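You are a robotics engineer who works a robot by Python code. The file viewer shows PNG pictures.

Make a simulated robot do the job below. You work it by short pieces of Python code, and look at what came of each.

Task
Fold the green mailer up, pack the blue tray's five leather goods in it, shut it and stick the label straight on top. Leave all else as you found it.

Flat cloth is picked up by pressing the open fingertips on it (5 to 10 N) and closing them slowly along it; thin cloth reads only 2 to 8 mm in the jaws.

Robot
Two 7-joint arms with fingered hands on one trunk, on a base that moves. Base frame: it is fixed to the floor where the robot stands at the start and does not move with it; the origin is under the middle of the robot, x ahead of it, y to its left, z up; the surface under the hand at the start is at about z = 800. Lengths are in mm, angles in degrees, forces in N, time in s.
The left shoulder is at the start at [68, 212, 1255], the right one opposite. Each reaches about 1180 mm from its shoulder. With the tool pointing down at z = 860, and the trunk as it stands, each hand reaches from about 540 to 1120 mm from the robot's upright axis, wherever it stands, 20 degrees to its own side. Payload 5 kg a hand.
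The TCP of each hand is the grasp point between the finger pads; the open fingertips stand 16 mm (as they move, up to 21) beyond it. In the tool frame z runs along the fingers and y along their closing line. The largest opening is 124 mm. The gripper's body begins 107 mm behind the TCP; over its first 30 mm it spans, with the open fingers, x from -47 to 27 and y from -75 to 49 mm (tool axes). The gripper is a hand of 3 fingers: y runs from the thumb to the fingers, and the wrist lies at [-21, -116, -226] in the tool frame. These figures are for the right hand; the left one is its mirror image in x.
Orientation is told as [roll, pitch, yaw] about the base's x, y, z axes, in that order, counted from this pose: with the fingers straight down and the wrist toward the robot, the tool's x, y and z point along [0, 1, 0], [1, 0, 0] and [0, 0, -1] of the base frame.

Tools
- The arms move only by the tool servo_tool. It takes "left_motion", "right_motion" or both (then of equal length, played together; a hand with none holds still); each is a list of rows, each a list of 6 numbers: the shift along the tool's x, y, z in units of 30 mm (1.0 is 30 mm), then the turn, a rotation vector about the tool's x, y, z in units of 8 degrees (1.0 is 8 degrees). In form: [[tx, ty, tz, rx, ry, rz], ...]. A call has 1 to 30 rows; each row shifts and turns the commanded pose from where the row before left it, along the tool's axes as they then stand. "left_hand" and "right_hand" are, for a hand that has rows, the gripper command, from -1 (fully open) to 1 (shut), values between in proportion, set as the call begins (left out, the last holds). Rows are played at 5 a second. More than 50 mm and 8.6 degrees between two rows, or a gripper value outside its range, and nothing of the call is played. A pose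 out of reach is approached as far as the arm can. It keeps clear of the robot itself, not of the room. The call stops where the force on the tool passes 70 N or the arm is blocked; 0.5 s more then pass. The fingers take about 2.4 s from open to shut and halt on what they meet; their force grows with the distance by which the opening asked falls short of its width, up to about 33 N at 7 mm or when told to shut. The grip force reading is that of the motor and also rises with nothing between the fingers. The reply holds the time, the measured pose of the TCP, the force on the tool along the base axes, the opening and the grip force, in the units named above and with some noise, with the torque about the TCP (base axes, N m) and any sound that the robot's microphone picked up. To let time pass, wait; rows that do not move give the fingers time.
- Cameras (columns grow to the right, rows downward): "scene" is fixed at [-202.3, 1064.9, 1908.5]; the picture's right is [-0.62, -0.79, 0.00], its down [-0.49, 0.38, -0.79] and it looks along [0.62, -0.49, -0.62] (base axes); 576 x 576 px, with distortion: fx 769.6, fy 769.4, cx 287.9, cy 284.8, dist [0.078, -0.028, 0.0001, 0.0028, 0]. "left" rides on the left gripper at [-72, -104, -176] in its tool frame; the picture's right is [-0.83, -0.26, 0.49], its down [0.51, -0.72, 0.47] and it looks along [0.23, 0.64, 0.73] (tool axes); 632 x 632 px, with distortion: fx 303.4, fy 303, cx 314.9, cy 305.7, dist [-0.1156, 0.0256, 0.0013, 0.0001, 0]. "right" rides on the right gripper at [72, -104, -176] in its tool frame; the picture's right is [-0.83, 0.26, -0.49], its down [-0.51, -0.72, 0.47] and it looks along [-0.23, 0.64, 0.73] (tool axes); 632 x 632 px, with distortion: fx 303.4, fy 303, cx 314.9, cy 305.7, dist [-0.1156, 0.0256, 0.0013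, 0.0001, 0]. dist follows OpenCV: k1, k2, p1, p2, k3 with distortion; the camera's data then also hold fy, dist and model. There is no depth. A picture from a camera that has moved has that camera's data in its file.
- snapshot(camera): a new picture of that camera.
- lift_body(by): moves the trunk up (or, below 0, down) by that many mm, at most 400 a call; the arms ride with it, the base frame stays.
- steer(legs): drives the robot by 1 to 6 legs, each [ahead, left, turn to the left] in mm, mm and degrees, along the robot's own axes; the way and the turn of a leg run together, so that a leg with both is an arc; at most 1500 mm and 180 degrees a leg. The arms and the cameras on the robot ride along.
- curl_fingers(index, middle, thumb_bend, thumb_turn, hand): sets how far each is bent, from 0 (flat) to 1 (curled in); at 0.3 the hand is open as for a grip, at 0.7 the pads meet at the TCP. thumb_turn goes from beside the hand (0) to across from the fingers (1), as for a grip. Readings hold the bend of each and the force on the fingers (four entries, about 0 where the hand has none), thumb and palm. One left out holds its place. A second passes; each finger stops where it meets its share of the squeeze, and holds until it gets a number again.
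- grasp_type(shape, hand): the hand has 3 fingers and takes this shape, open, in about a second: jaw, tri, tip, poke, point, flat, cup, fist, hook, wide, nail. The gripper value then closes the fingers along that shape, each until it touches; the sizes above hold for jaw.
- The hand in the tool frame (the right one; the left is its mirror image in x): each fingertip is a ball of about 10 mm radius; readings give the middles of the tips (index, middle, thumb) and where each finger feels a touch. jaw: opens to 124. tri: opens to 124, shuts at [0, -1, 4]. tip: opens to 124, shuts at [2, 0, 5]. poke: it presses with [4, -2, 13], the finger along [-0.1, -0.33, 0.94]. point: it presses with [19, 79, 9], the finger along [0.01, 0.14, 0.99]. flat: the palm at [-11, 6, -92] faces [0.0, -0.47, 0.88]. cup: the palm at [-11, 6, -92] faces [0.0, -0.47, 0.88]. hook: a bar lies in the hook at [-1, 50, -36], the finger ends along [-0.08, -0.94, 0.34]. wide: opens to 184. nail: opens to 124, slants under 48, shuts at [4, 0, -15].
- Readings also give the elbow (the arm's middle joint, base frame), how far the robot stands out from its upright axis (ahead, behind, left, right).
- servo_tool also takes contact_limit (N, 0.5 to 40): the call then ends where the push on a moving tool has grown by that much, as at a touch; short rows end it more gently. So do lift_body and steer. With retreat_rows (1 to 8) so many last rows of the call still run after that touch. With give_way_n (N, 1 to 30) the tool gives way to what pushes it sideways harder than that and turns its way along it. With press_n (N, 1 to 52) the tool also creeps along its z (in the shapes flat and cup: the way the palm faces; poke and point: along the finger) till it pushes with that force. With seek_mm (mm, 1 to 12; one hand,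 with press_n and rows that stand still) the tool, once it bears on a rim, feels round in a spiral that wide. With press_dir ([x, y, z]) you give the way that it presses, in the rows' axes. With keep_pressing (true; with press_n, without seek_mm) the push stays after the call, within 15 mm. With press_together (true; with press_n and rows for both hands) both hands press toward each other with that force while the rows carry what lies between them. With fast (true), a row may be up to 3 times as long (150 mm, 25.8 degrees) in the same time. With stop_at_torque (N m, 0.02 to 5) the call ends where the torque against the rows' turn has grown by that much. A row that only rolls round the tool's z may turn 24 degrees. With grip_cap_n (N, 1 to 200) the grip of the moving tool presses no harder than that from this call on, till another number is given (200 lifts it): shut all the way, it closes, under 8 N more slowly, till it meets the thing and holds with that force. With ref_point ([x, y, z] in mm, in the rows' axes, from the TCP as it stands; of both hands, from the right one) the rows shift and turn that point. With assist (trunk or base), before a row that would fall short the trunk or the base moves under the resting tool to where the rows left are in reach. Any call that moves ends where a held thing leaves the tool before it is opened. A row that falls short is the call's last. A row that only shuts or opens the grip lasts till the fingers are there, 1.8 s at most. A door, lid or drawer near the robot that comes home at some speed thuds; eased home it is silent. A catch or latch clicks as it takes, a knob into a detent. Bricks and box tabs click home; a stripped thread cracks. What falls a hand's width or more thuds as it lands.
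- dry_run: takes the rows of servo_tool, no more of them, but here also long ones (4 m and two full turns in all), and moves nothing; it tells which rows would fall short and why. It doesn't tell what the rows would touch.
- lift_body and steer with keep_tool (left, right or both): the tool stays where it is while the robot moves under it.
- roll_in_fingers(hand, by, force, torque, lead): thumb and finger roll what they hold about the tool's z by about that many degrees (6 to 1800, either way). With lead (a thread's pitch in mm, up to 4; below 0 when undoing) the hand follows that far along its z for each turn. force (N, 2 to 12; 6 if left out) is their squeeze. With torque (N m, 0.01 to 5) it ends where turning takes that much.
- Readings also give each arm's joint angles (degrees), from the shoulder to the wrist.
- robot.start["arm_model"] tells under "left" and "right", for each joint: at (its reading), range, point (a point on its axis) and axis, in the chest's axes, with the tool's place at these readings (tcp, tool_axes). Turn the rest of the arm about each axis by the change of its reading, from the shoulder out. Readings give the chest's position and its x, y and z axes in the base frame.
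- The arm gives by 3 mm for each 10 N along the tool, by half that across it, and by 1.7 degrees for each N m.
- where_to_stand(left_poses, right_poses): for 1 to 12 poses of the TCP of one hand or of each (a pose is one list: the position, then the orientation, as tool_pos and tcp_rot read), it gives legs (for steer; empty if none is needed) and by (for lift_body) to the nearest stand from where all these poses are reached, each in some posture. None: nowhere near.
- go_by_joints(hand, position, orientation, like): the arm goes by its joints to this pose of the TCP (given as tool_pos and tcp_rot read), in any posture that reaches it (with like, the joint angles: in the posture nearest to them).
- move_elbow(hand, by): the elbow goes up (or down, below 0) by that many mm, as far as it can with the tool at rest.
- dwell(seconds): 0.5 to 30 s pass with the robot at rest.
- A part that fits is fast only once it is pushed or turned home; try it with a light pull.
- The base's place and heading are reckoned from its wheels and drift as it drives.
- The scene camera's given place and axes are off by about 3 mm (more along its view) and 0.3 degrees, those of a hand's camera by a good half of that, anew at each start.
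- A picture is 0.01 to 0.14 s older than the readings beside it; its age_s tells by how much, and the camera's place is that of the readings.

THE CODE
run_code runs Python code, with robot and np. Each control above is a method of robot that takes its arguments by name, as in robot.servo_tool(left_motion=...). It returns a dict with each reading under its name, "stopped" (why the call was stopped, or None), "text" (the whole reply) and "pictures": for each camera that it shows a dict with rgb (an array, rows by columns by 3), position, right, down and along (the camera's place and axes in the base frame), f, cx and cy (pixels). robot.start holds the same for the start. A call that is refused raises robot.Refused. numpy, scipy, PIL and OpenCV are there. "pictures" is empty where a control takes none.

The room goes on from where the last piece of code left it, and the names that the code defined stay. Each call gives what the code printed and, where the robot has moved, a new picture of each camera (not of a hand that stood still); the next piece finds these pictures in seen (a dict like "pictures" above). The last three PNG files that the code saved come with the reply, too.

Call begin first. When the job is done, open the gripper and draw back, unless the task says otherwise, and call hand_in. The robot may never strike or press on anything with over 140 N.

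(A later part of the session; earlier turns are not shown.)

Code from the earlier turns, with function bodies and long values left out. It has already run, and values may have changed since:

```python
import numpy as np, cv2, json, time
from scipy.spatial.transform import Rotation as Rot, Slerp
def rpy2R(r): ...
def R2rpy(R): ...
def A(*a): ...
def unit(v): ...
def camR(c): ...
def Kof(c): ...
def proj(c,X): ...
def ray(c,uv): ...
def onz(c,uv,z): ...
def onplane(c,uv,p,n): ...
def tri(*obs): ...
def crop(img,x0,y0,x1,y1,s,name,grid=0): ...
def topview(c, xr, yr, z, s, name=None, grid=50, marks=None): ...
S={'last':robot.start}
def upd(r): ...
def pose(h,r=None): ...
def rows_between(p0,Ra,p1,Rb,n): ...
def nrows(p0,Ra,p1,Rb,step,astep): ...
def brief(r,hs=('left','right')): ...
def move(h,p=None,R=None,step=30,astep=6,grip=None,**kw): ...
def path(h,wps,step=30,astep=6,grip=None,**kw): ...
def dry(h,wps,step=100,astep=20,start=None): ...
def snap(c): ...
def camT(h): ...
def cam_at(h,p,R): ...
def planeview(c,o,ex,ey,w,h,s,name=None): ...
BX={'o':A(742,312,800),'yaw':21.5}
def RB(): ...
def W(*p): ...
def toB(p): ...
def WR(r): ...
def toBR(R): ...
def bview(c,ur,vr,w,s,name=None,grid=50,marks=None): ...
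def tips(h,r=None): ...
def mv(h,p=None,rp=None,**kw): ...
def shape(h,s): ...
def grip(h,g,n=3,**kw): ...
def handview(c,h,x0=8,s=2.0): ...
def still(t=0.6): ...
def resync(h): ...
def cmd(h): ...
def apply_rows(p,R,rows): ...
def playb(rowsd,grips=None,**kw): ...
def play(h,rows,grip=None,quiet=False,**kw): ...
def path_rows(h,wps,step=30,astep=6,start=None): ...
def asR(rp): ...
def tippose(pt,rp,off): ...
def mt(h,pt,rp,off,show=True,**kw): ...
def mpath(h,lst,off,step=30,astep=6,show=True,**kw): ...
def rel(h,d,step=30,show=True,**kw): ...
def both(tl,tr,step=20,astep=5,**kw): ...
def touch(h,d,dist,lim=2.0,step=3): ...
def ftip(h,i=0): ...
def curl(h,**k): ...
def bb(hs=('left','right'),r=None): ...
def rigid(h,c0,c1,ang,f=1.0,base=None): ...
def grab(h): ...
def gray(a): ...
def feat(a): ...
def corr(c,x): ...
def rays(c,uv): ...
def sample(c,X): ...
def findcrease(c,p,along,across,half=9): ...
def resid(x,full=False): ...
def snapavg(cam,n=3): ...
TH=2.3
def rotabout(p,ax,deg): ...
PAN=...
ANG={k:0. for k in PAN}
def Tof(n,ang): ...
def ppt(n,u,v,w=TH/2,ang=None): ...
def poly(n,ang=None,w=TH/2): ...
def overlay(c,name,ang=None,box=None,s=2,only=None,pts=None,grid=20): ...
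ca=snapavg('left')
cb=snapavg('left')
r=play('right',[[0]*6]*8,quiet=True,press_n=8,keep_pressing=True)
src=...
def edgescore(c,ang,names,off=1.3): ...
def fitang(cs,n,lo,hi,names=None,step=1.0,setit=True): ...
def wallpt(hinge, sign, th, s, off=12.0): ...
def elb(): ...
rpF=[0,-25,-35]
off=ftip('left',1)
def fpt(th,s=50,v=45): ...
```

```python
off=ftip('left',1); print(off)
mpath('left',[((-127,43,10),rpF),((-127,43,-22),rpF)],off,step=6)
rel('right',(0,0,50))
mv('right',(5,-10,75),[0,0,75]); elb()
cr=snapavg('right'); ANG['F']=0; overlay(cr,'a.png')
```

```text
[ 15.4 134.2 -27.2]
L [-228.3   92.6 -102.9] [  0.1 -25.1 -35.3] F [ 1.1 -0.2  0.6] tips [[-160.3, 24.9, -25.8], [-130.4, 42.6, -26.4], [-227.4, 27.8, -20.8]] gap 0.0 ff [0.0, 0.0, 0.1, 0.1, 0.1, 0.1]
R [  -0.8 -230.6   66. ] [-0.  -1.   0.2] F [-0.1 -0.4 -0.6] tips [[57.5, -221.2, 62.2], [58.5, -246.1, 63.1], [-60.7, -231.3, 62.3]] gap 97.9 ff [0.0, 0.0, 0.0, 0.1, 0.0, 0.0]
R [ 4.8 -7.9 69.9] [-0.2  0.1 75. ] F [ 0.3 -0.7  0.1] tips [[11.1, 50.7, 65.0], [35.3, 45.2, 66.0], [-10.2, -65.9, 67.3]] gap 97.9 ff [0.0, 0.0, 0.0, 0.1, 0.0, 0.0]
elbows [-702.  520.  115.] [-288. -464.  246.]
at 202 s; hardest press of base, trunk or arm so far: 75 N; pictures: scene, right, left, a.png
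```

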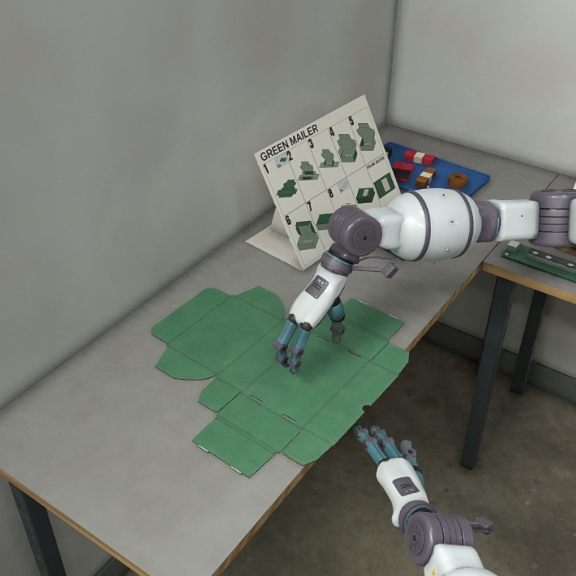

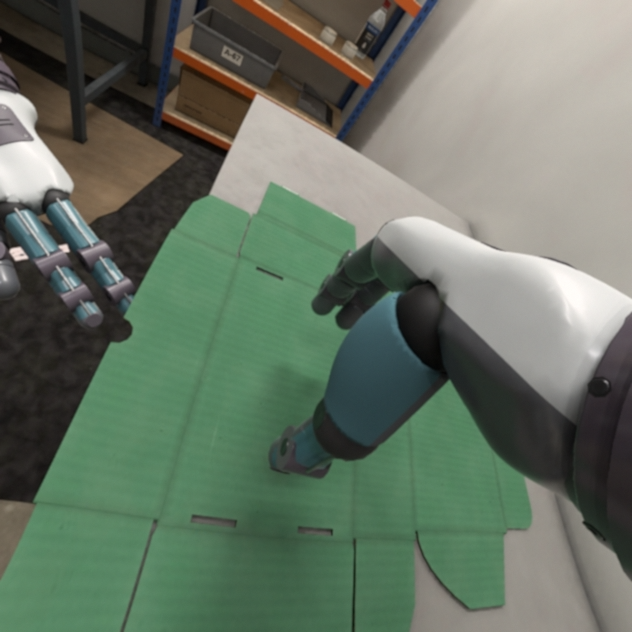

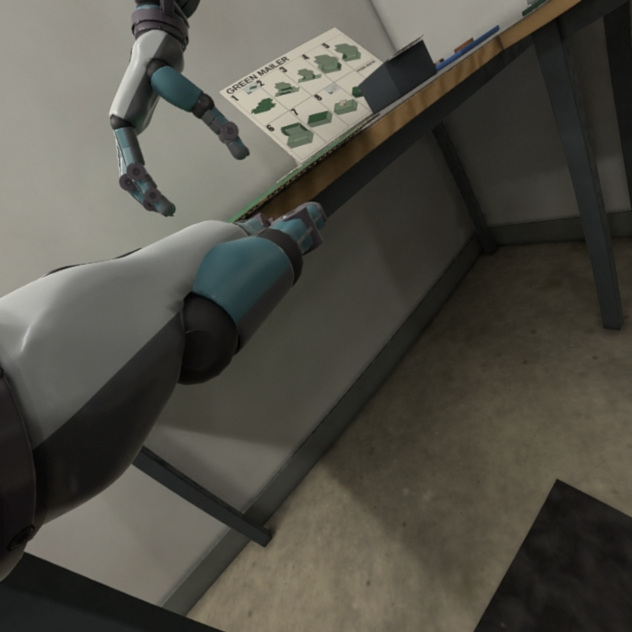

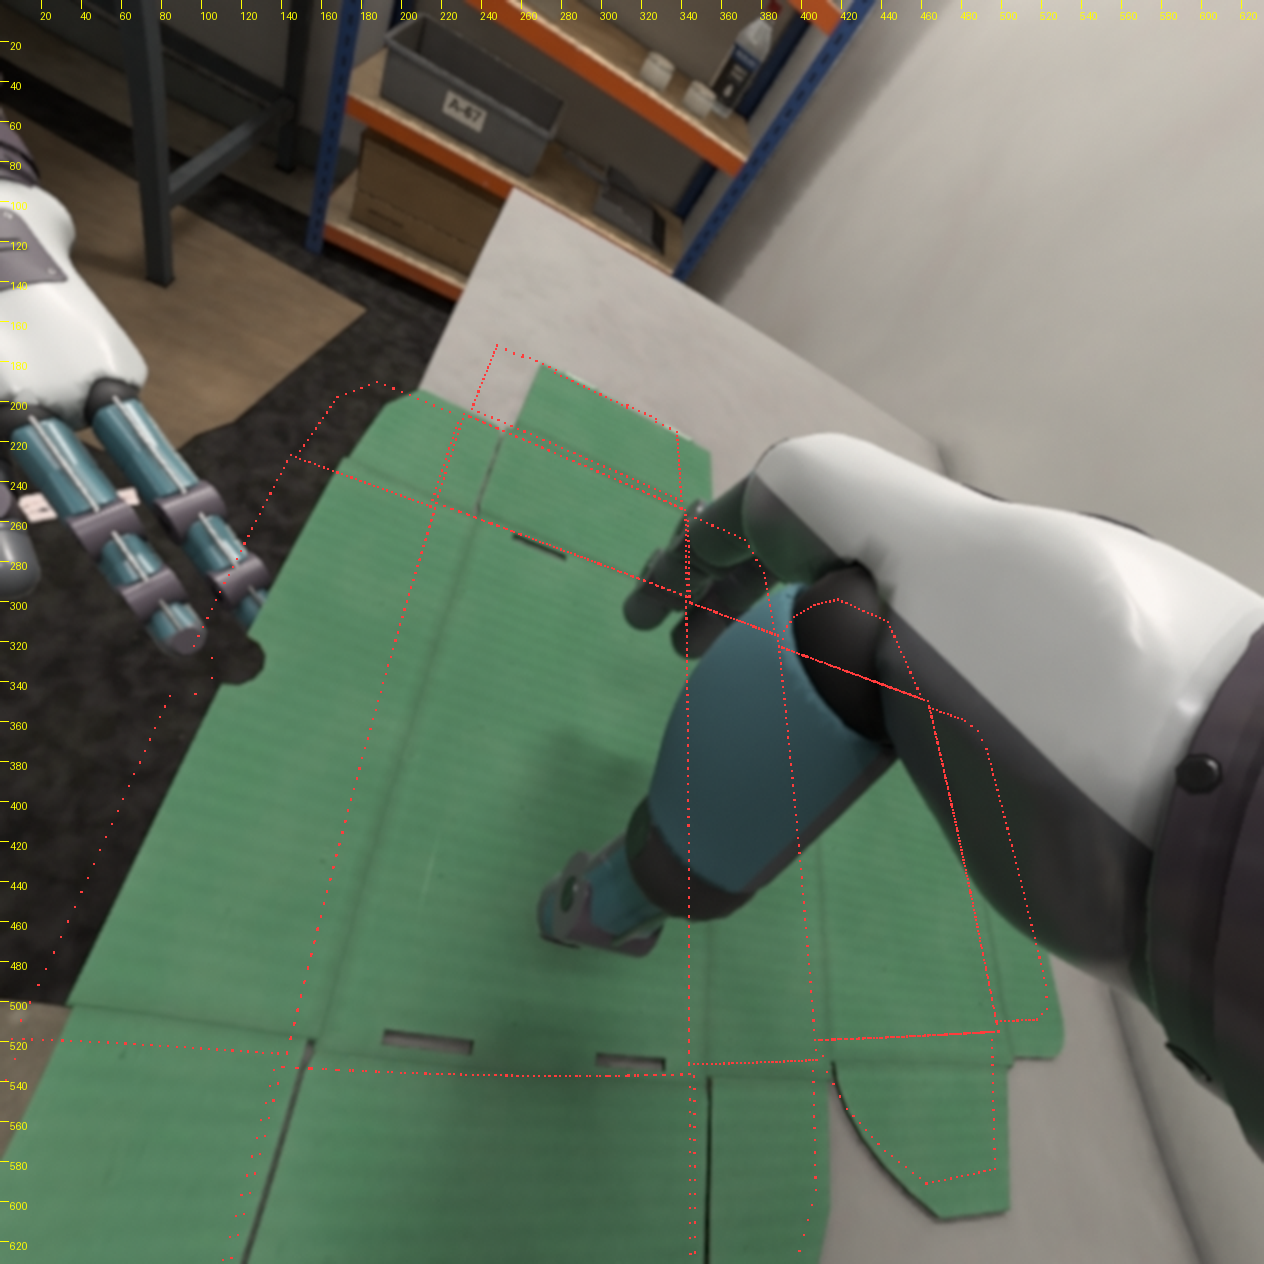

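```python
src = r'''
from scipy.optimize import minimize
def featimg(c,sig):
    k='_f%g'%sig
    if k not in c:
        a=c['rgb'].astype(np.float32)+8; l=np.log(a.sum(-1)); g=(a[...,1]-0.5*(a[...,0]+a[...,2]))/a.sum(-1)
        c[k]=cv2.GaussianBlur(np.dstack([l*0.5,g*3]),(0,0),sig)
    return c[k]
def samp(img,q): return cv2.remap(img,q[None,:,0].astype(np.float32),q[None,:,1].astype(np.float32),cv2.INTER_LINEAR,borderMode=cv2.BORDER_REPLICATE)[0]
def segpts(segs,sp=4):
    pts=[];ds=[]
    for a,b in segs:
        k=max(1,int(np.linalg.norm(b-a)/sp)); t=(np.arange(k)+.5)/k; pts.append(a+t[:,None]*(b-a)); ds.append(np.tile(unit(b-a),(k,1)))
    return np.vstack(pts),np.vstack(ds)
def score_pts(c,X,D,sig,ridge=False):
    img=featimg(c,sig); off=max(1.3,1.5*sig)
    uv=proj(c,X); t=proj(c,X+D)-uv; t/=np.linalg.norm(t,axis=1,keepdims=True)+1e-9; nn=np.stack([-t[:,1],t[:,0]],-1)
    ok=(uv>3).all(1)&(uv<img.shape[0]-4).all(1)
    if ridge:
        off=off+1.5; m=samp(img,uv)[:,0]; d=np.minimum(samp(img,uv+off*nn)[:,0],samp(img,uv-off*nn)[:,0])-m
        return (np.sqrt(np.clip(d*5,0,0.25))*ok).sum()
    d=np.linalg.norm(samp(img,uv+off*nn)-samp(img,uv-off*nn),axis=1)-np.linalg.norm(samp(img,uv+off*t)-samp(img,uv-off*t),axis=1)
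    return (np.sqrt(np.clip(d,0,0.25))*ok).sum()
SLOTS=[(A(s*25,t*111.3,1.2),A(s*55,t*111.3,1.2)) for s in (1,-1) for t in (1,-1)]
def modelsegs(names,ang):
    E=[];C=[]
    for n in names:
        P_=poly(n,ang,TH/2); Pt=poly(n,ang,TH)
        if n=='base': C+=[(Pt[i],Pt[(i+1)%4]) for i in range(4)]+SLOTS; continue
        if n[0]=='r': continue
        if n=='K': C+=[(Pt[0],Pt[1]),(Pt[1],Pt[2]),(Pt[2],Pt[3])]; continue
        if n=='lid': C+=[(Pt[0],Pt[1]),(Pt[1],Pt[2]),(Pt[2],Pt[3])]; continue
        if n[0]=='S': C+=[(Pt[1],Pt[2])]; E+=[(P_[0],P_[1]),(P_[2],P_[3])]; continue
        if n=='F': E+=list(zip(P_[1:-2],P_[2:-1])); continue
        E+=list(zip(P_[:-1],P_[1:]))
    return E,C
def fitbox(cs,names=None,free=(),pose_free=True,sigs=(5,2.5,1.2,0.7),setit=True):
    if isinstance(cs,dict): cs=[cs]
    names=names or list(PAN); free=list(free)
    def f(x,sig):
        a=dict(ANG)
        for k,v in zip(free,x[3:]): a[k]=v
        if not free and 'pts' in f.__dict__: EE,CC=f.pts
        else:
            E,C=modelsegs(names,a); EE=segpts(E) if E else None; CC=segpts(C) if C else None; f.pts=(EE,CC)
        q=x[:3] if pose_free else np.zeros(3)
        Rz=RB()@Rot.from_euler('z',q[2]/3,degrees=True).as_matrix(); o=W(q[0],q[1],0); t=0
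        for c in cs:
            if EE is not None: t+=score_pts(c,o+EE[0]@Rz.T,EE[1]@Rz.T,sig)
            if CC is not None: t+=score_pts(c,o+CC[0]@Rz.T,CC[1]@Rz.T,sig,True)
        return -t
    x=np.r_[0,0,0,[ANG[k] for k in free]].astype(float)
    for sig in sigs:
        r=minimize(f,x,args=(sig,),method='Nelder-Mead',options=dict(initial_simplex=np.vstack([x,x+np.eye(len(x))*sig*2]),xatol=0.05,fatol=0.02,maxfev=150*len(x))); x=r.x
    if setit:
        if pose_free: BX['o']=W(x[0],x[1],0); BX['yaw']+=x[2]/3
        for k,v in zip(free,x[3:]): ANG[k]=float(v)
    print('fit',(x[:2].round(1),round(x[2]/3,2)) if pose_free else '',{k:round(float(v),1) for k,v in zip(free,x[3:])},'score',round(-r.fun,1))
    return x
'''
open('h8.py','w').write(src); exec(src)
TB=dict(o=BX['o'].copy(),yaw=BX['yaw'])
BX['o']=W(16,0,0); BX['yaw']-=3
t=time.time(); fitbox(cr); print(time.time()-t); overlay(cr,'a.png'); print(BX)
TE=[TB['o']+Rot.from_euler('z',TB['yaw'],degrees=True).apply(p) for p in ([-111,-200,0],[-104,200,0])]; print(toB(TE)); bb()
```

```text
fit (array([-1.3,  0.4]), np.float64(-0.5)) {} score 223.1
0.42815136909484863
{'o': array([659.54728183, 346.70299403, 800.        ]), 'yaw': np.float64(14.017597704846573)}
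[[-113.30799184 -207.74881963    0.        ]
 [-130.71206806  191.93367702    0.        ]]
L [-247.8   77.4 -103.3] [  0.1 -25.1 -31.8] F [-0.1  0.3 -0.3] tips [[-175.8, 14.0, -26.2], [-146.9, 33.5, -26.8], [-242.9, 12.8, -21.2]] gap 0.0 ff [0.0, 0.1, 0.1, 0.0, 0.0, 0.1]
R [-9.4 -9.  69.9] [-0.2  0.1 78.5] F [ 0.3 -0.7  0.1] tips [[-6.8, 50.0, 65.0], [17.8, 45.9, 66.0], [-20.9, -67.8, 67.3]] gap 97.9 ff [0.0, 0.0, 0.0, 0.1, 0.0, 0.0]
at 202 s; hardest press of base, trunk or arm so far: 75 N; pictures: a.png
```

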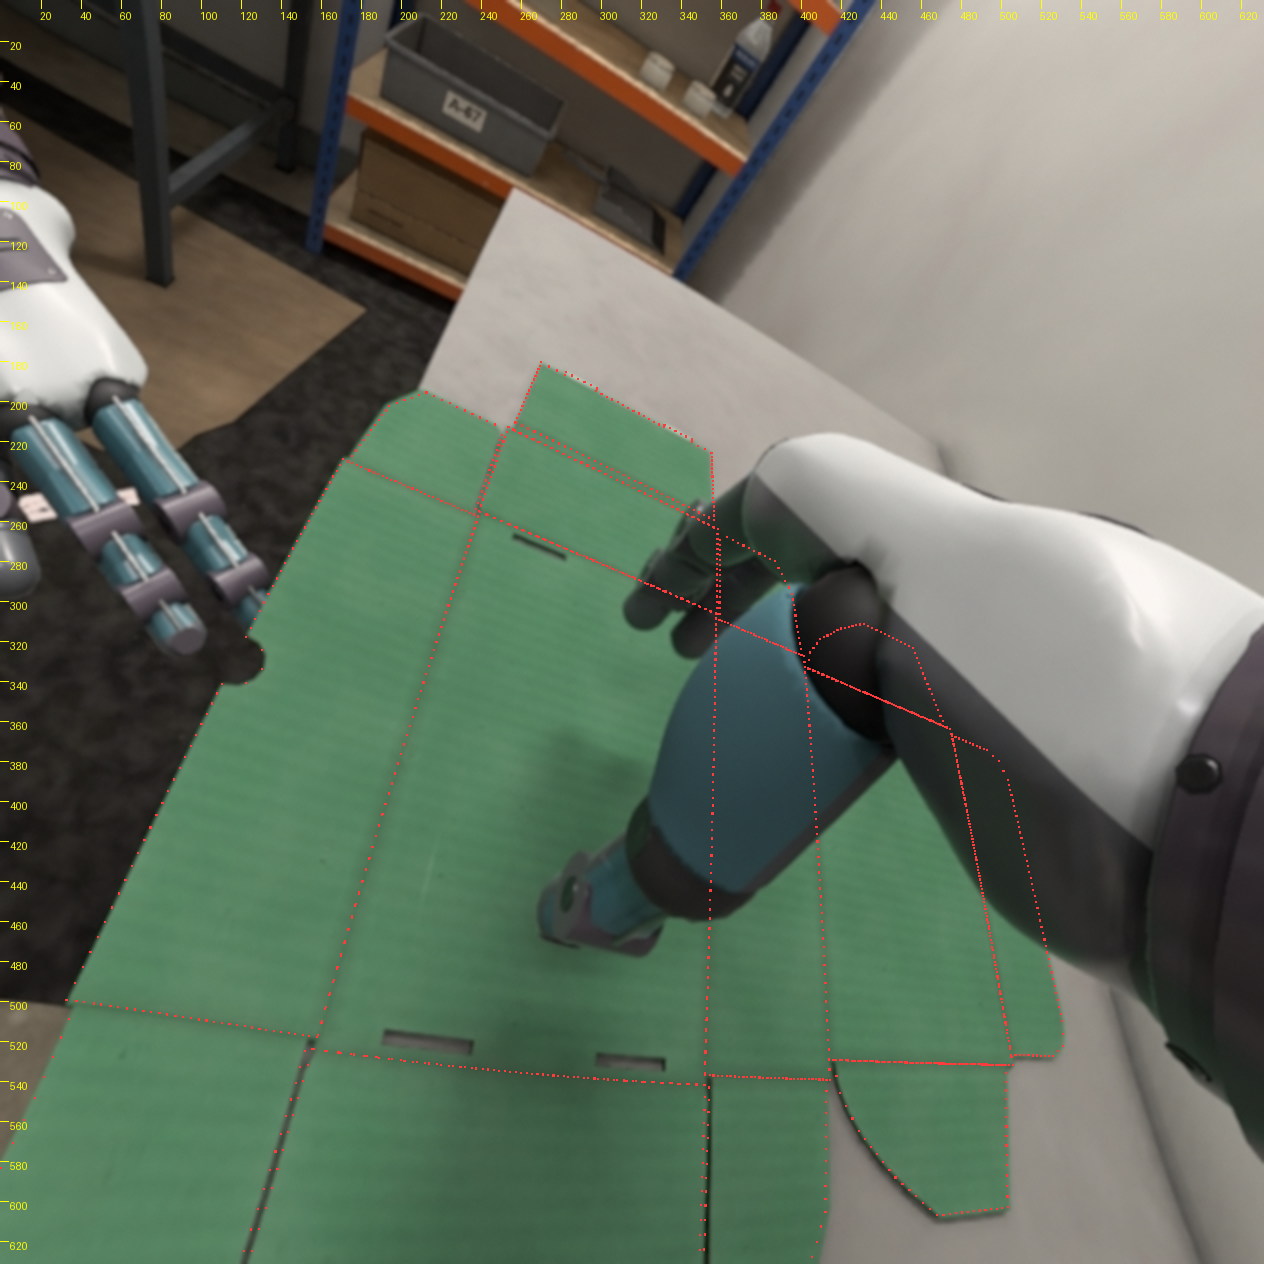

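```python
mv('right',(0,-10,26),[0,-1,85]); elb()
r=play('right',[[0]*6]*8,quiet=True,press_n=14,keep_pressing=True); bb('right')
rpF=[0,-25,-32]; off=ftip('left',1); print(off)
mpath('left',[((-150,-30,-24),rpF),((-136,-30,-22),rpF)],off,step=10,contact_limit=4)
def fpt(th,s=50,v=-30): u,w=wallpt(-75.5,-1,th,s); return (u,v,w)
if not S['last']['stopped']:
    for p in ((-136,-30,-5),(-136,-30,8),fpt(30,58),fpt(45,52)):
        mpath('left',[(p,rpF)],off,step=5)
    bb('right')
    cr=snapavg('right'); print(fitang(cr,'F',0,90,['F','eFR','eFL'])); fitbox(cr,free=['F']); overlay(cr,'a.png')
```

```text
R [-1.6 -9.4 21.1] [ 0.  -1.  85.1] F [-0.2  0.5 -0.1] tips [[-5.7, 49.5, 17.3], [19.2, 48.3, 18.2], [-6.2, -69.1, 17.4]] gap 97.9 ff [0.0, 0.1, 0.0, 0.0, 0.0, 0.0]
elbows [-747.  475.  115.] [-279. -463.  225.]
R [-1.9 -8.3 16.5] [-0.4 -0.8 85.1] F [ 0.3 -0.8 13.3] tips [[-6.0, 50.6, 12.5], [18.8, 49.4, 13.5], [-6.9, -69.1, 11.9]] gap 99.5 ff [0.0, 7.6, 0.0, 0.0, 5.2, 0.1]
[ 15.9 131.  -23.1]
L [-239.3   16.7  -99. ] [  0.1 -25.1 -31.8] F [ 0.6 -0.4  0.1] tips [[-167.3, -46.8, -21.9], [-138.5, -27.2, -22.5], [-234.5, -47.9, -16.9]] gap 0.0 ff [0.0, 0.0, 0.0, 0.0, 0.0, 0.0]
L [-239.9   15.2  -81. ] [  0.3 -24.9 -32. ] F [-1.   0.6 -1.2] tips [[-167.9, -48.8, -4.3], [-140.5, -30.4, -4.8], [-235.1, -49.8, 0.8]] gap 0.0 ff [0.0, 2.0, 0.0, 0.0, 0.0, 0.1]
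L [-239.1   15.5  -69.5] [  0.2 -24.5 -32.4] F [-1.2 -0.3 -2.2] tips [[-167.1, -49.2, 6.6], [-139.3, -30.2, 4.4], [-234.2, -49.7, 12.1]] gap 0.0 ff [0.0, 2.8, 0.0, 0.1, 0.0, 0.0]
L [-236.1   16.7  -58.9] [  0.1 -24.4 -32.2] F [-2.7  0.4 -4.6] tips [[-163.8, -47.8, 17.0], [-137.3, -29.5, 15.0], [-230.9, -48.5, 22.7]] gap 0.0 ff [0.1, 5.6, 0.1, 0.0, 0.1, 0.0]
L [-225.1   15.6  -48.3] [  0.5 -24.6 -32.7] F [-4.  -0.7 -4. ] tips [[-153.6, -49.6, 27.9], [-127.0, -31.5, 26.1], [-220.7, -49.9, 33.1]] gap 0.0 ff [0.1, 5.4, 0.1, 0.1, 0.0, 0.1]
R [ 0.6 -8.1 18.3] [-0.4 -0.7 85.1] F [ 1.3 -1.5 13.7] tips [[-3.5, 50.8, 14.1], [21.7, 49.4, 14.2], [-3.1, -67.6, 14.0]] gap 100.7 ff [0.0, 7.6, 0.0, 0.0, 6.2, 0.0]
(44.0, 42.4, 16.3)
fit (array([2.6, 0.2]), np.float64(0.61)) {'F': 39.4} score 186.1
at 214 s; hardest press of base, trunk or arm so far: 75 N; pictures: scene, right, left, a.png
```

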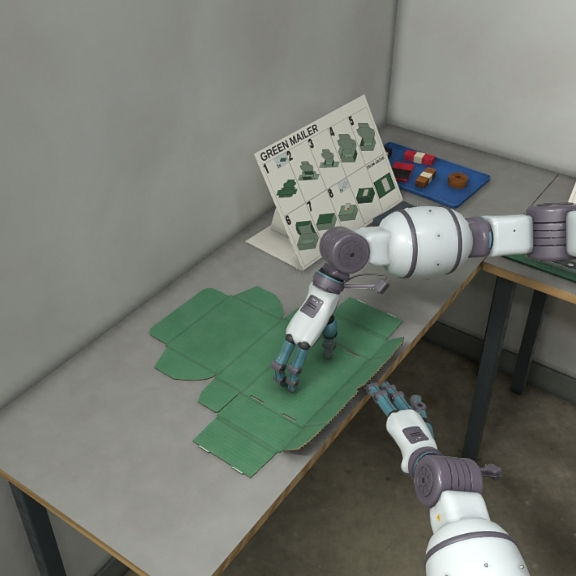

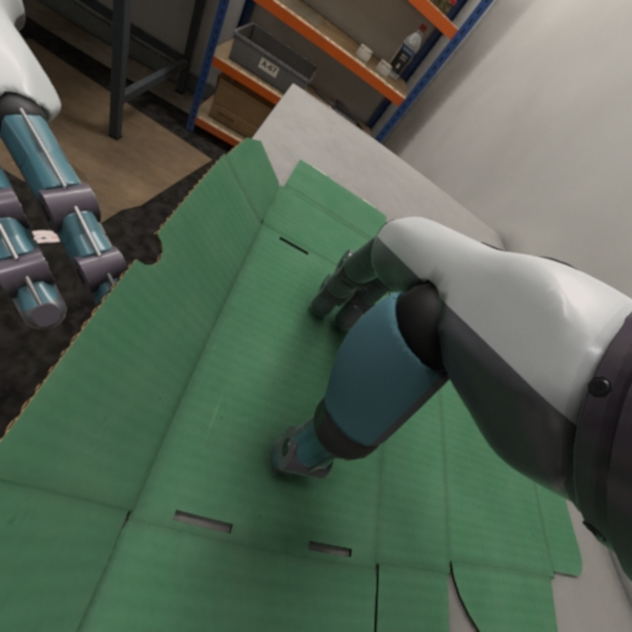

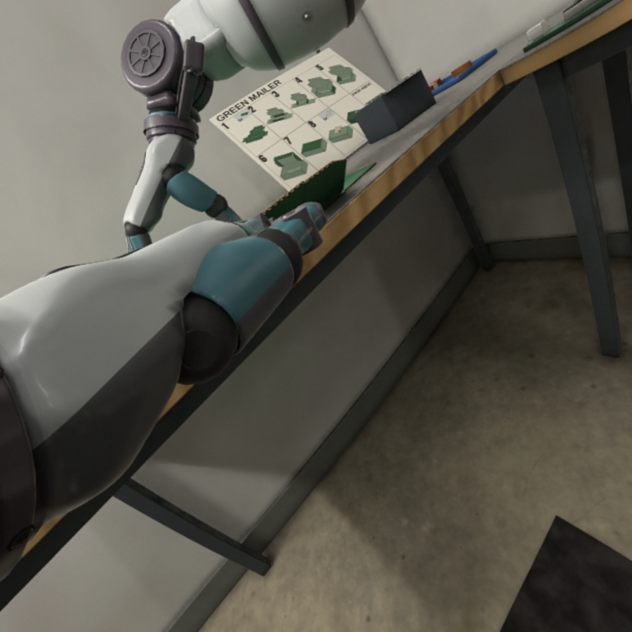

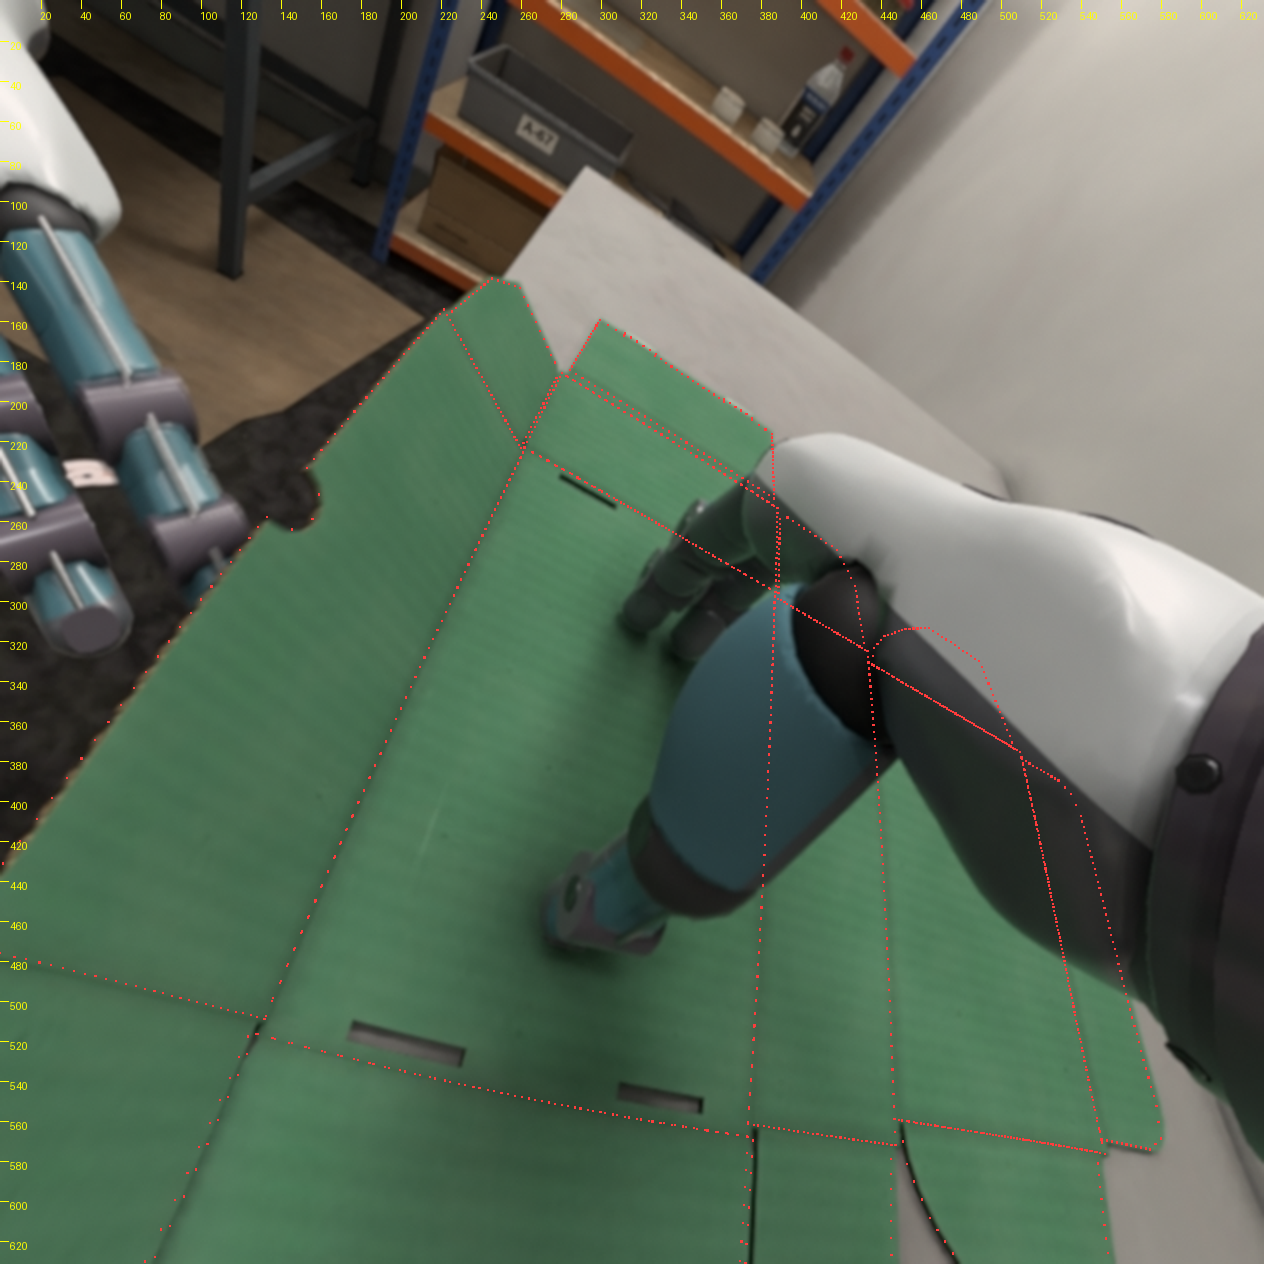

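```python
r=play('right',[[0]*6]*5,quiet=True,press_n=22,keep_pressing=True); bb('right')
def look(h='right',free=('F',),scan=None,name=None,**k):
    c=snapavg(h)
    if scan: fitang(c,*scan)
    fitbox(c,free=list(free),sigs=(2.5,1.2,0.7),**k)
    if name: overlay(c,name)
    return c
mpath('left',[((-150,-30,10),rpF),((-165,-30,0),rpF)],off,step=8)
look(scan=('F',0,60,['F','eFR','eFL']))
still(2); look()
```

```text
R [-1.4 -8.1 18.3] [-0.6 -0.7 84.7] F [ 3.2 -0.  21.7] tips [[-5.1, 50.8, 14.1], [20.2, 49.2, 14.3], [-5.5, -67.7, 14.0]] gap 99.0 ff [0.0, 9.5, 0.0, 0.1, 12.3, 0.1]
L [-267.7   16.2  -76.4] [  0.2 -25.  -32.2] F [-0.3 -1.   0. ] tips [[-196.1, -47.9, 0.5], [-169.0, -28.4, -4.8], [-263.2, -48.6, 5.5]] gap 0.0 ff [0.0, 0.1, 0.0, 0.0, 0.0, 0.0]
fit (array([-1. ,  0.6]), np.float64(0.08)) {'F': 23.5} score 149.3
fit (array([0.2, 0.1]), np.float64(-0.03)) {'F': 21.4} score 185.2
at 219 s; hardest press of base, trunk or arm so far: 75 N; pictures: scene, left
```

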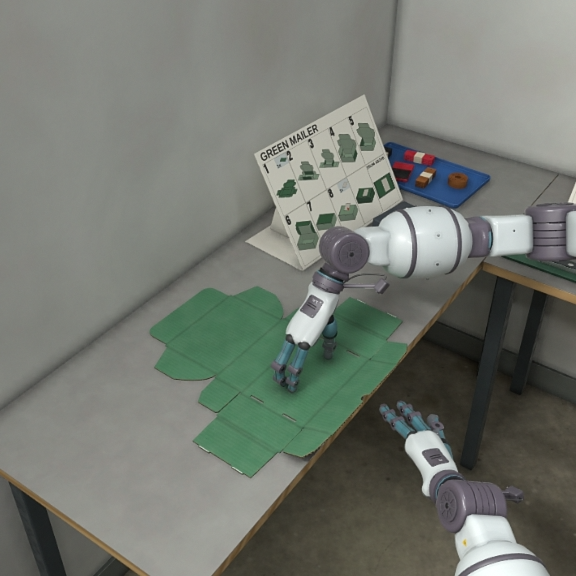

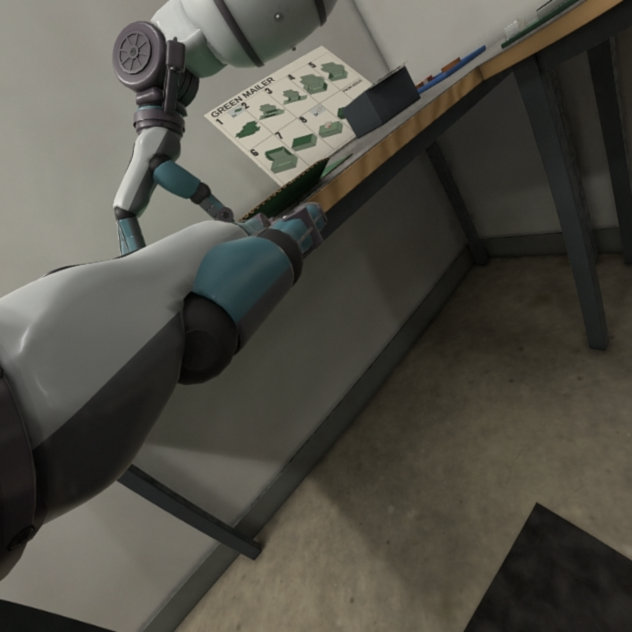

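```python
mpath('left',[((-142,-30,4),rpF),(fpt(24,59),rpF)],off,step=6)
for th in (45,65,80,95):
    mpath('left',[(fpt(t,55),rpF) for t in np.arange(th-15,th+1,5)],off,step=5)
bb('right')
look(scan=('F',70,110,['F','eFR','eFL']),name='a.png')
mpath('left',[(fpt(t,55),rpF) for t in (85,70,55,45)],off,step=10)
look(scan=('F',45,100,['F','eFR','eFL']))
still(3); look(name='b.png')
```

```text
L [-237.1   15.3  -62.4] [  0.2 -24.9 -32.3] F [-0.1 -0.6 -0.5] tips [[-165.4, -48.9, 14.3], [-138.2, -28.6, 7.6], [-232.6, -49.6, 19.4]] gap 0.0 ff [0.1, 0.0, 0.0, 0.0, 0.1, 0.0]
L [-226.6   15.8  -45.3] [  0.  -24.6 -32.4] F [-2.   0.7 -3.6] tips [[-154.6, -48.6, 31.0], [-127.8, -29.1, 22.9], [-221.7, -49.1, 36.5]] gap 0.0 ff [0.0, 3.7, 0.0, 0.0, 0.1, 0.0]
L [-214.    16.3  -32.5] [  0.1 -24.4 -32.5] F [-3.7  1.4 -3.5] tips [[-142.0, -48.5, 43.4], [-114.2, -29.0, 42.9], [-209.1, -48.9, 49.1]] gap 0.0 ff [0.0, 4.7, 0.0, 0.1, 0.0, 0.0]
L [-201.    14.8  -23.5] [  0.2 -24.7 -32.8] F [-2.8 -0.2 -1.5] tips [[-129.6, -50.2, 52.9], [-99.7, -34.3, 58.3], [-196.7, -50.2, 58.2]] gap 0.0 ff [0.0, 3.7, 0.0, 0.1, 0.0, 0.1]
L [-186.7   15.1  -19.3] [  0.6 -25.2 -33. ] F [-3.5 -0.4 -0.6] tips [[-116.2, -49.9, 57.8], [-86.8, -32.2, 59.9], [-183.4, -50.0, 62.4]] gap 0.0 ff [0.1, 3.4, 0.0, 0.0, 0.1, 0.0]
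R [-0.4 -9.2 18.2] [-0.7 -0.7 84.9] F [ 3.3 -1.2 20.1] tips [[-4.4, 49.8, 14.0], [21.0, 48.7, 13.6], [-5.7, -69.1, 14.6]] gap 98.6 ff [0.0, 9.0, 0.1, 0.0, 11.6, 0.0]
fit (array([1.1, 0.6]), np.float64(-0.19)) {'F': 87.1} score 197.9
L [-226.6   15.7  -44.2] [  0.3 -24.9 -32.2] F [ 0.6 -0.4 -0.1] tips [[-154.8, -48.5, 32.5], [-125.9, -30.4, 33.3], [-221.9, -49.3, 37.6]] gap 0.0 ff [0.0, 0.0, 0.0, 0.1, 0.1, 0.1]
fit (array([-1.5,  0.5]), np.float64(0.22)) {'F': 59.1} score 190.6
fit (array([0. , 0.1]), np.float64(0.02)) {'F': 59.1} score 192.5
at 232 s; hardest press of base, trunk or arm so far: 75 N; pictures: scene, left, a.png, b.png
```

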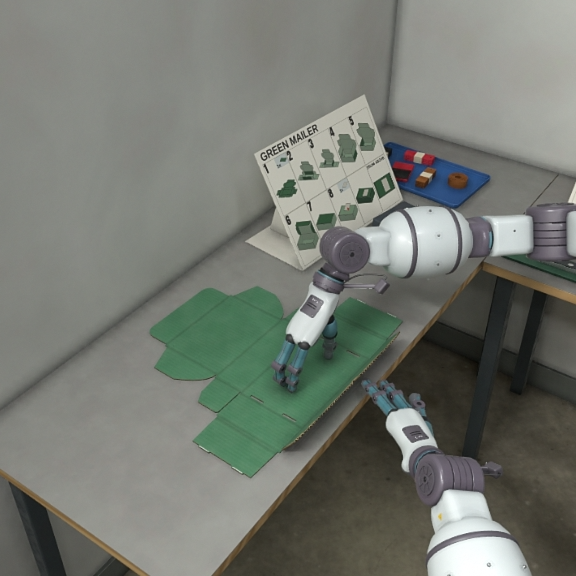

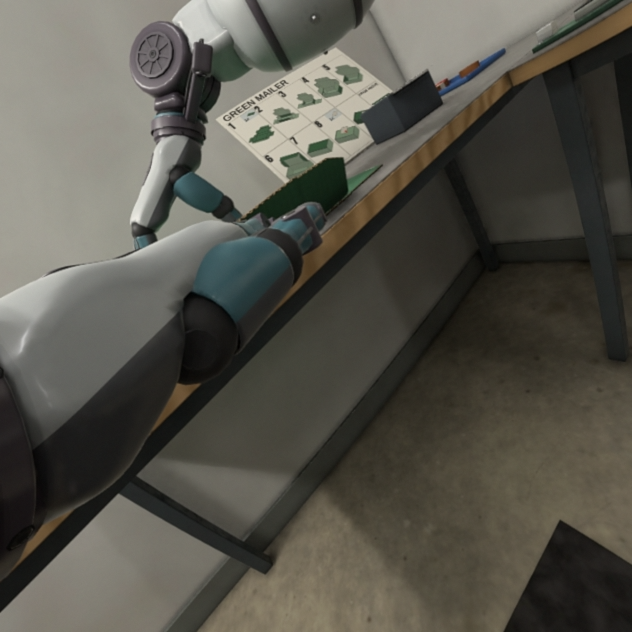

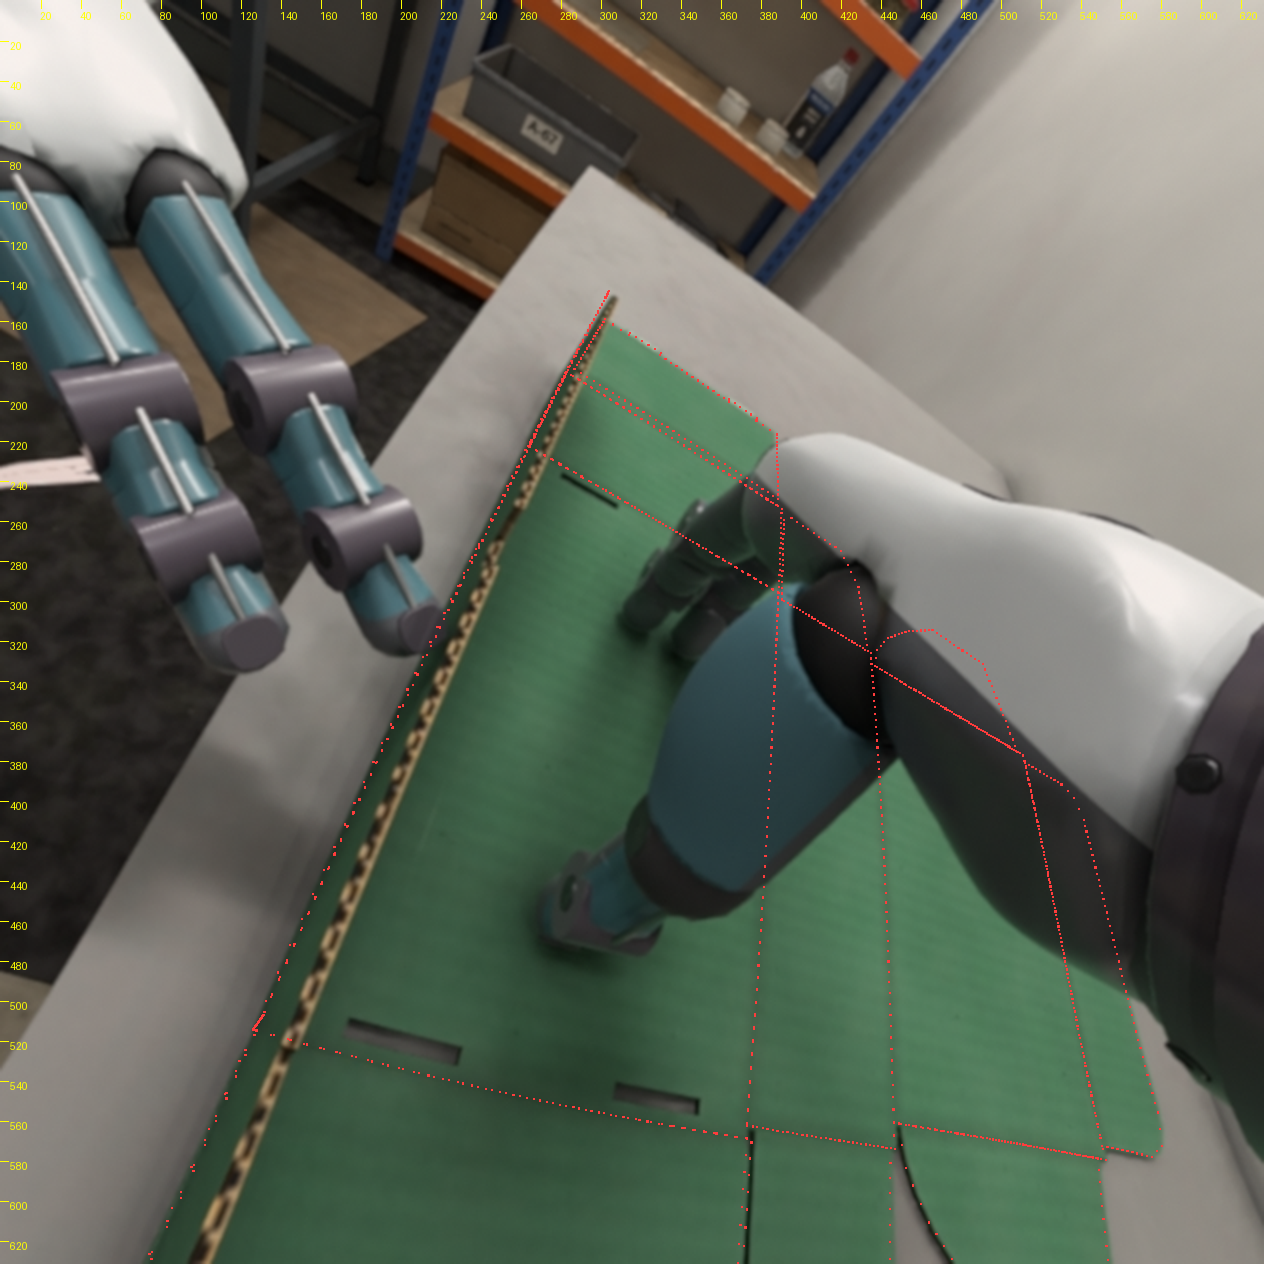

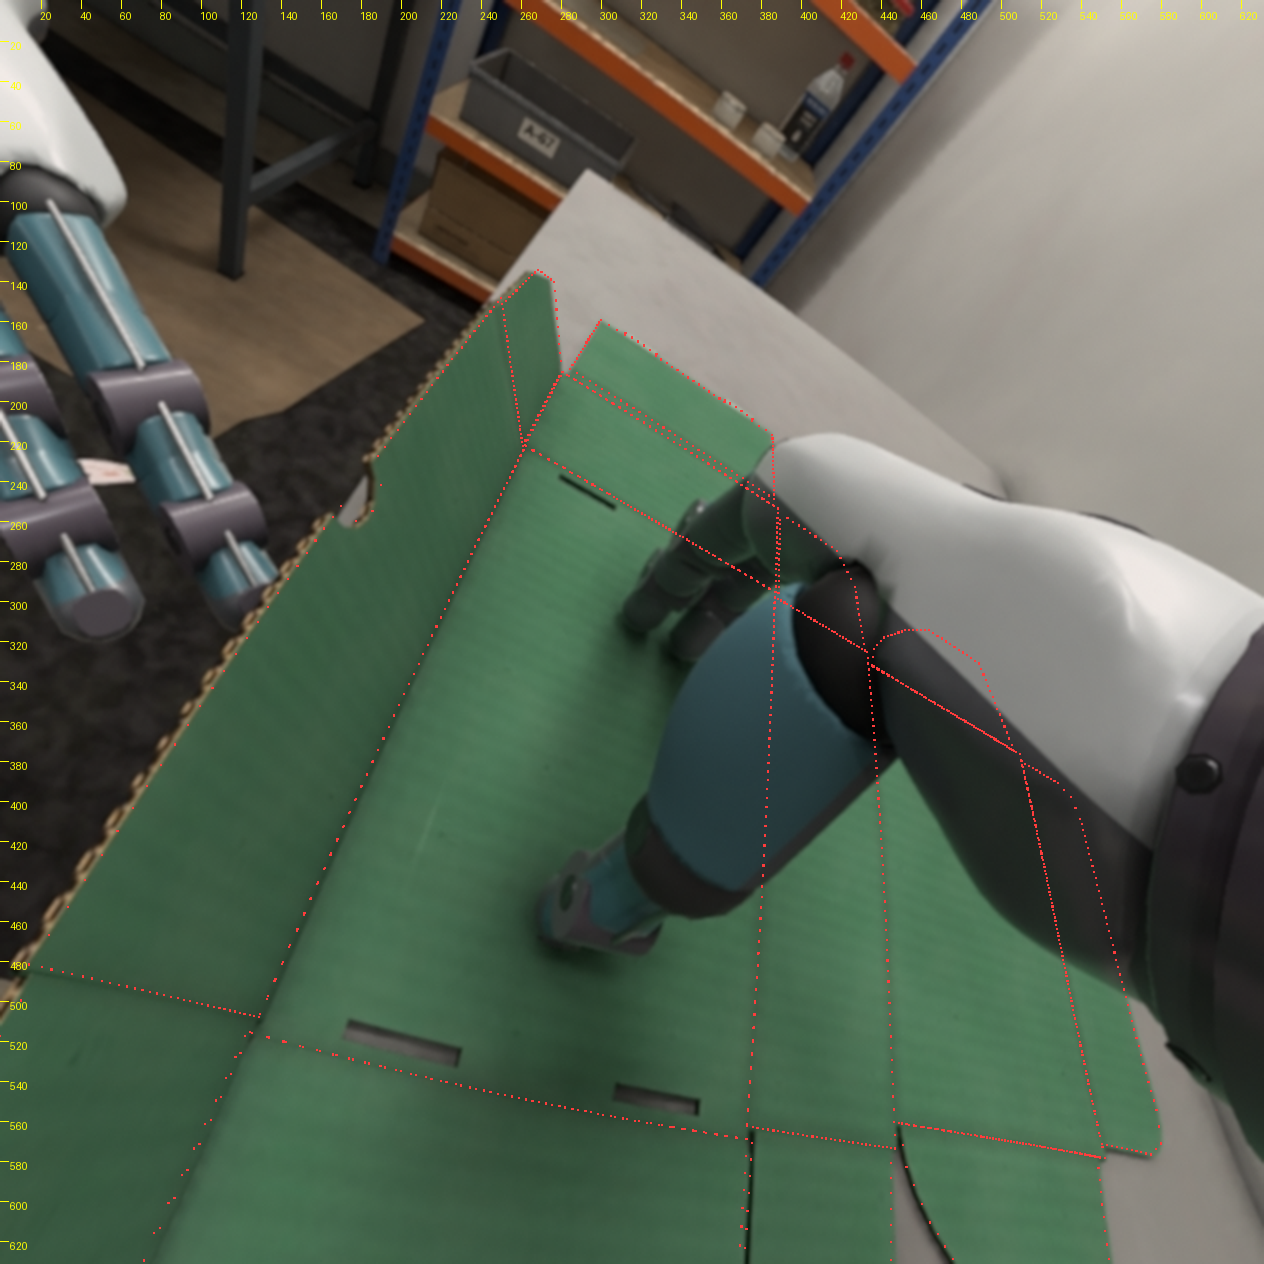

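```python
rel('right',(0,0,14),step=7); mv('right',(20,-10,28),[0,-1,85]); 
r=play('right',[[0]*6]*10,quiet=True,press_n=22,keep_pressing=True); bb('right')
look()
def foldF(top,s=52,frm=55):
    mpath('left',[(fpt(t,s),rpF) for t in np.linspace(frm,top,int((top-frm)/6)+2)],off,step=7)
    c=snapavg('right'); print('held',fitang(c,'F',top-20,top+10,['F','eFR','eFL'])); overlay(c,'a.png')
    mpath('left',[(fpt(t,s),rpF) for t in np.linspace(top,65,8)],off,step=10,show=False); still(1)
    return look(scan=('F',60,110,['F','eFR','eFL']),name='b.png')
c=foldF(127)
```

```text
!! off right 11.5 0.5
R [ -2.  -10.8  21. ] [-0.1 -0.9 84.6] F [-1.1 -0.9 -0.3] tips [[-5.6, 48.1, 17.1], [19.1, 47.5, 16.7], [-10.0, -67.0, 16.3]] gap 99.6 ff [0.1, 0.0, 0.0, 0.0, 0.0, 0.1]
R [20.1 -9.5 26.5] [ 0.  -1.  84.7] F [ 0.2 -0.6  0. ] tips [[16.3, 49.5, 22.7], [41.6, 48.1, 22.3], [14.9, -69.5, 20.5]] gap 100.5 ff [0.0, 0.0, 0.0, 0.1, 0.0, 0.1]
R [19.4 -7.6 18.2] [-0.4 -1.  84.5] F [ 0.4 -1.7 22.7] tips [[15.9, 51.4, 14.4], [40.3, 49.2, 14.1], [13.7, -68.0, 13.3]] gap 100.7 ff [0.0, 11.0, 0.1, 0.0, 12.2, 0.1]
fit (array([-0.2, -2.1]), np.float64(-0.07)) {'F': 58.8} score 190.1
L [-159.2   15.8  -24.8] [  0.4 -25.3 -32.8] F [-4.3 -0.5 -0.5] tips [[-88.5, -48.8, 52.5], [-60.0, -30.8, 53.0], [-155.7, -49.0, 57.1]] gap 0.0 ff [0.1, 3.9, 0.0, 0.1, 0.0, 0.0]
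held (119.0, 63.9, 27.7)
  !! off left 9.0 2.3
fit (array([0.4, 0.2]), np.float64(0.06)) {'F': 67.0} score 194.9
at 242 s; hardest press of base, trunk or arm so far: 75 N; pictures: scene, right, left, a.png, b.png
```

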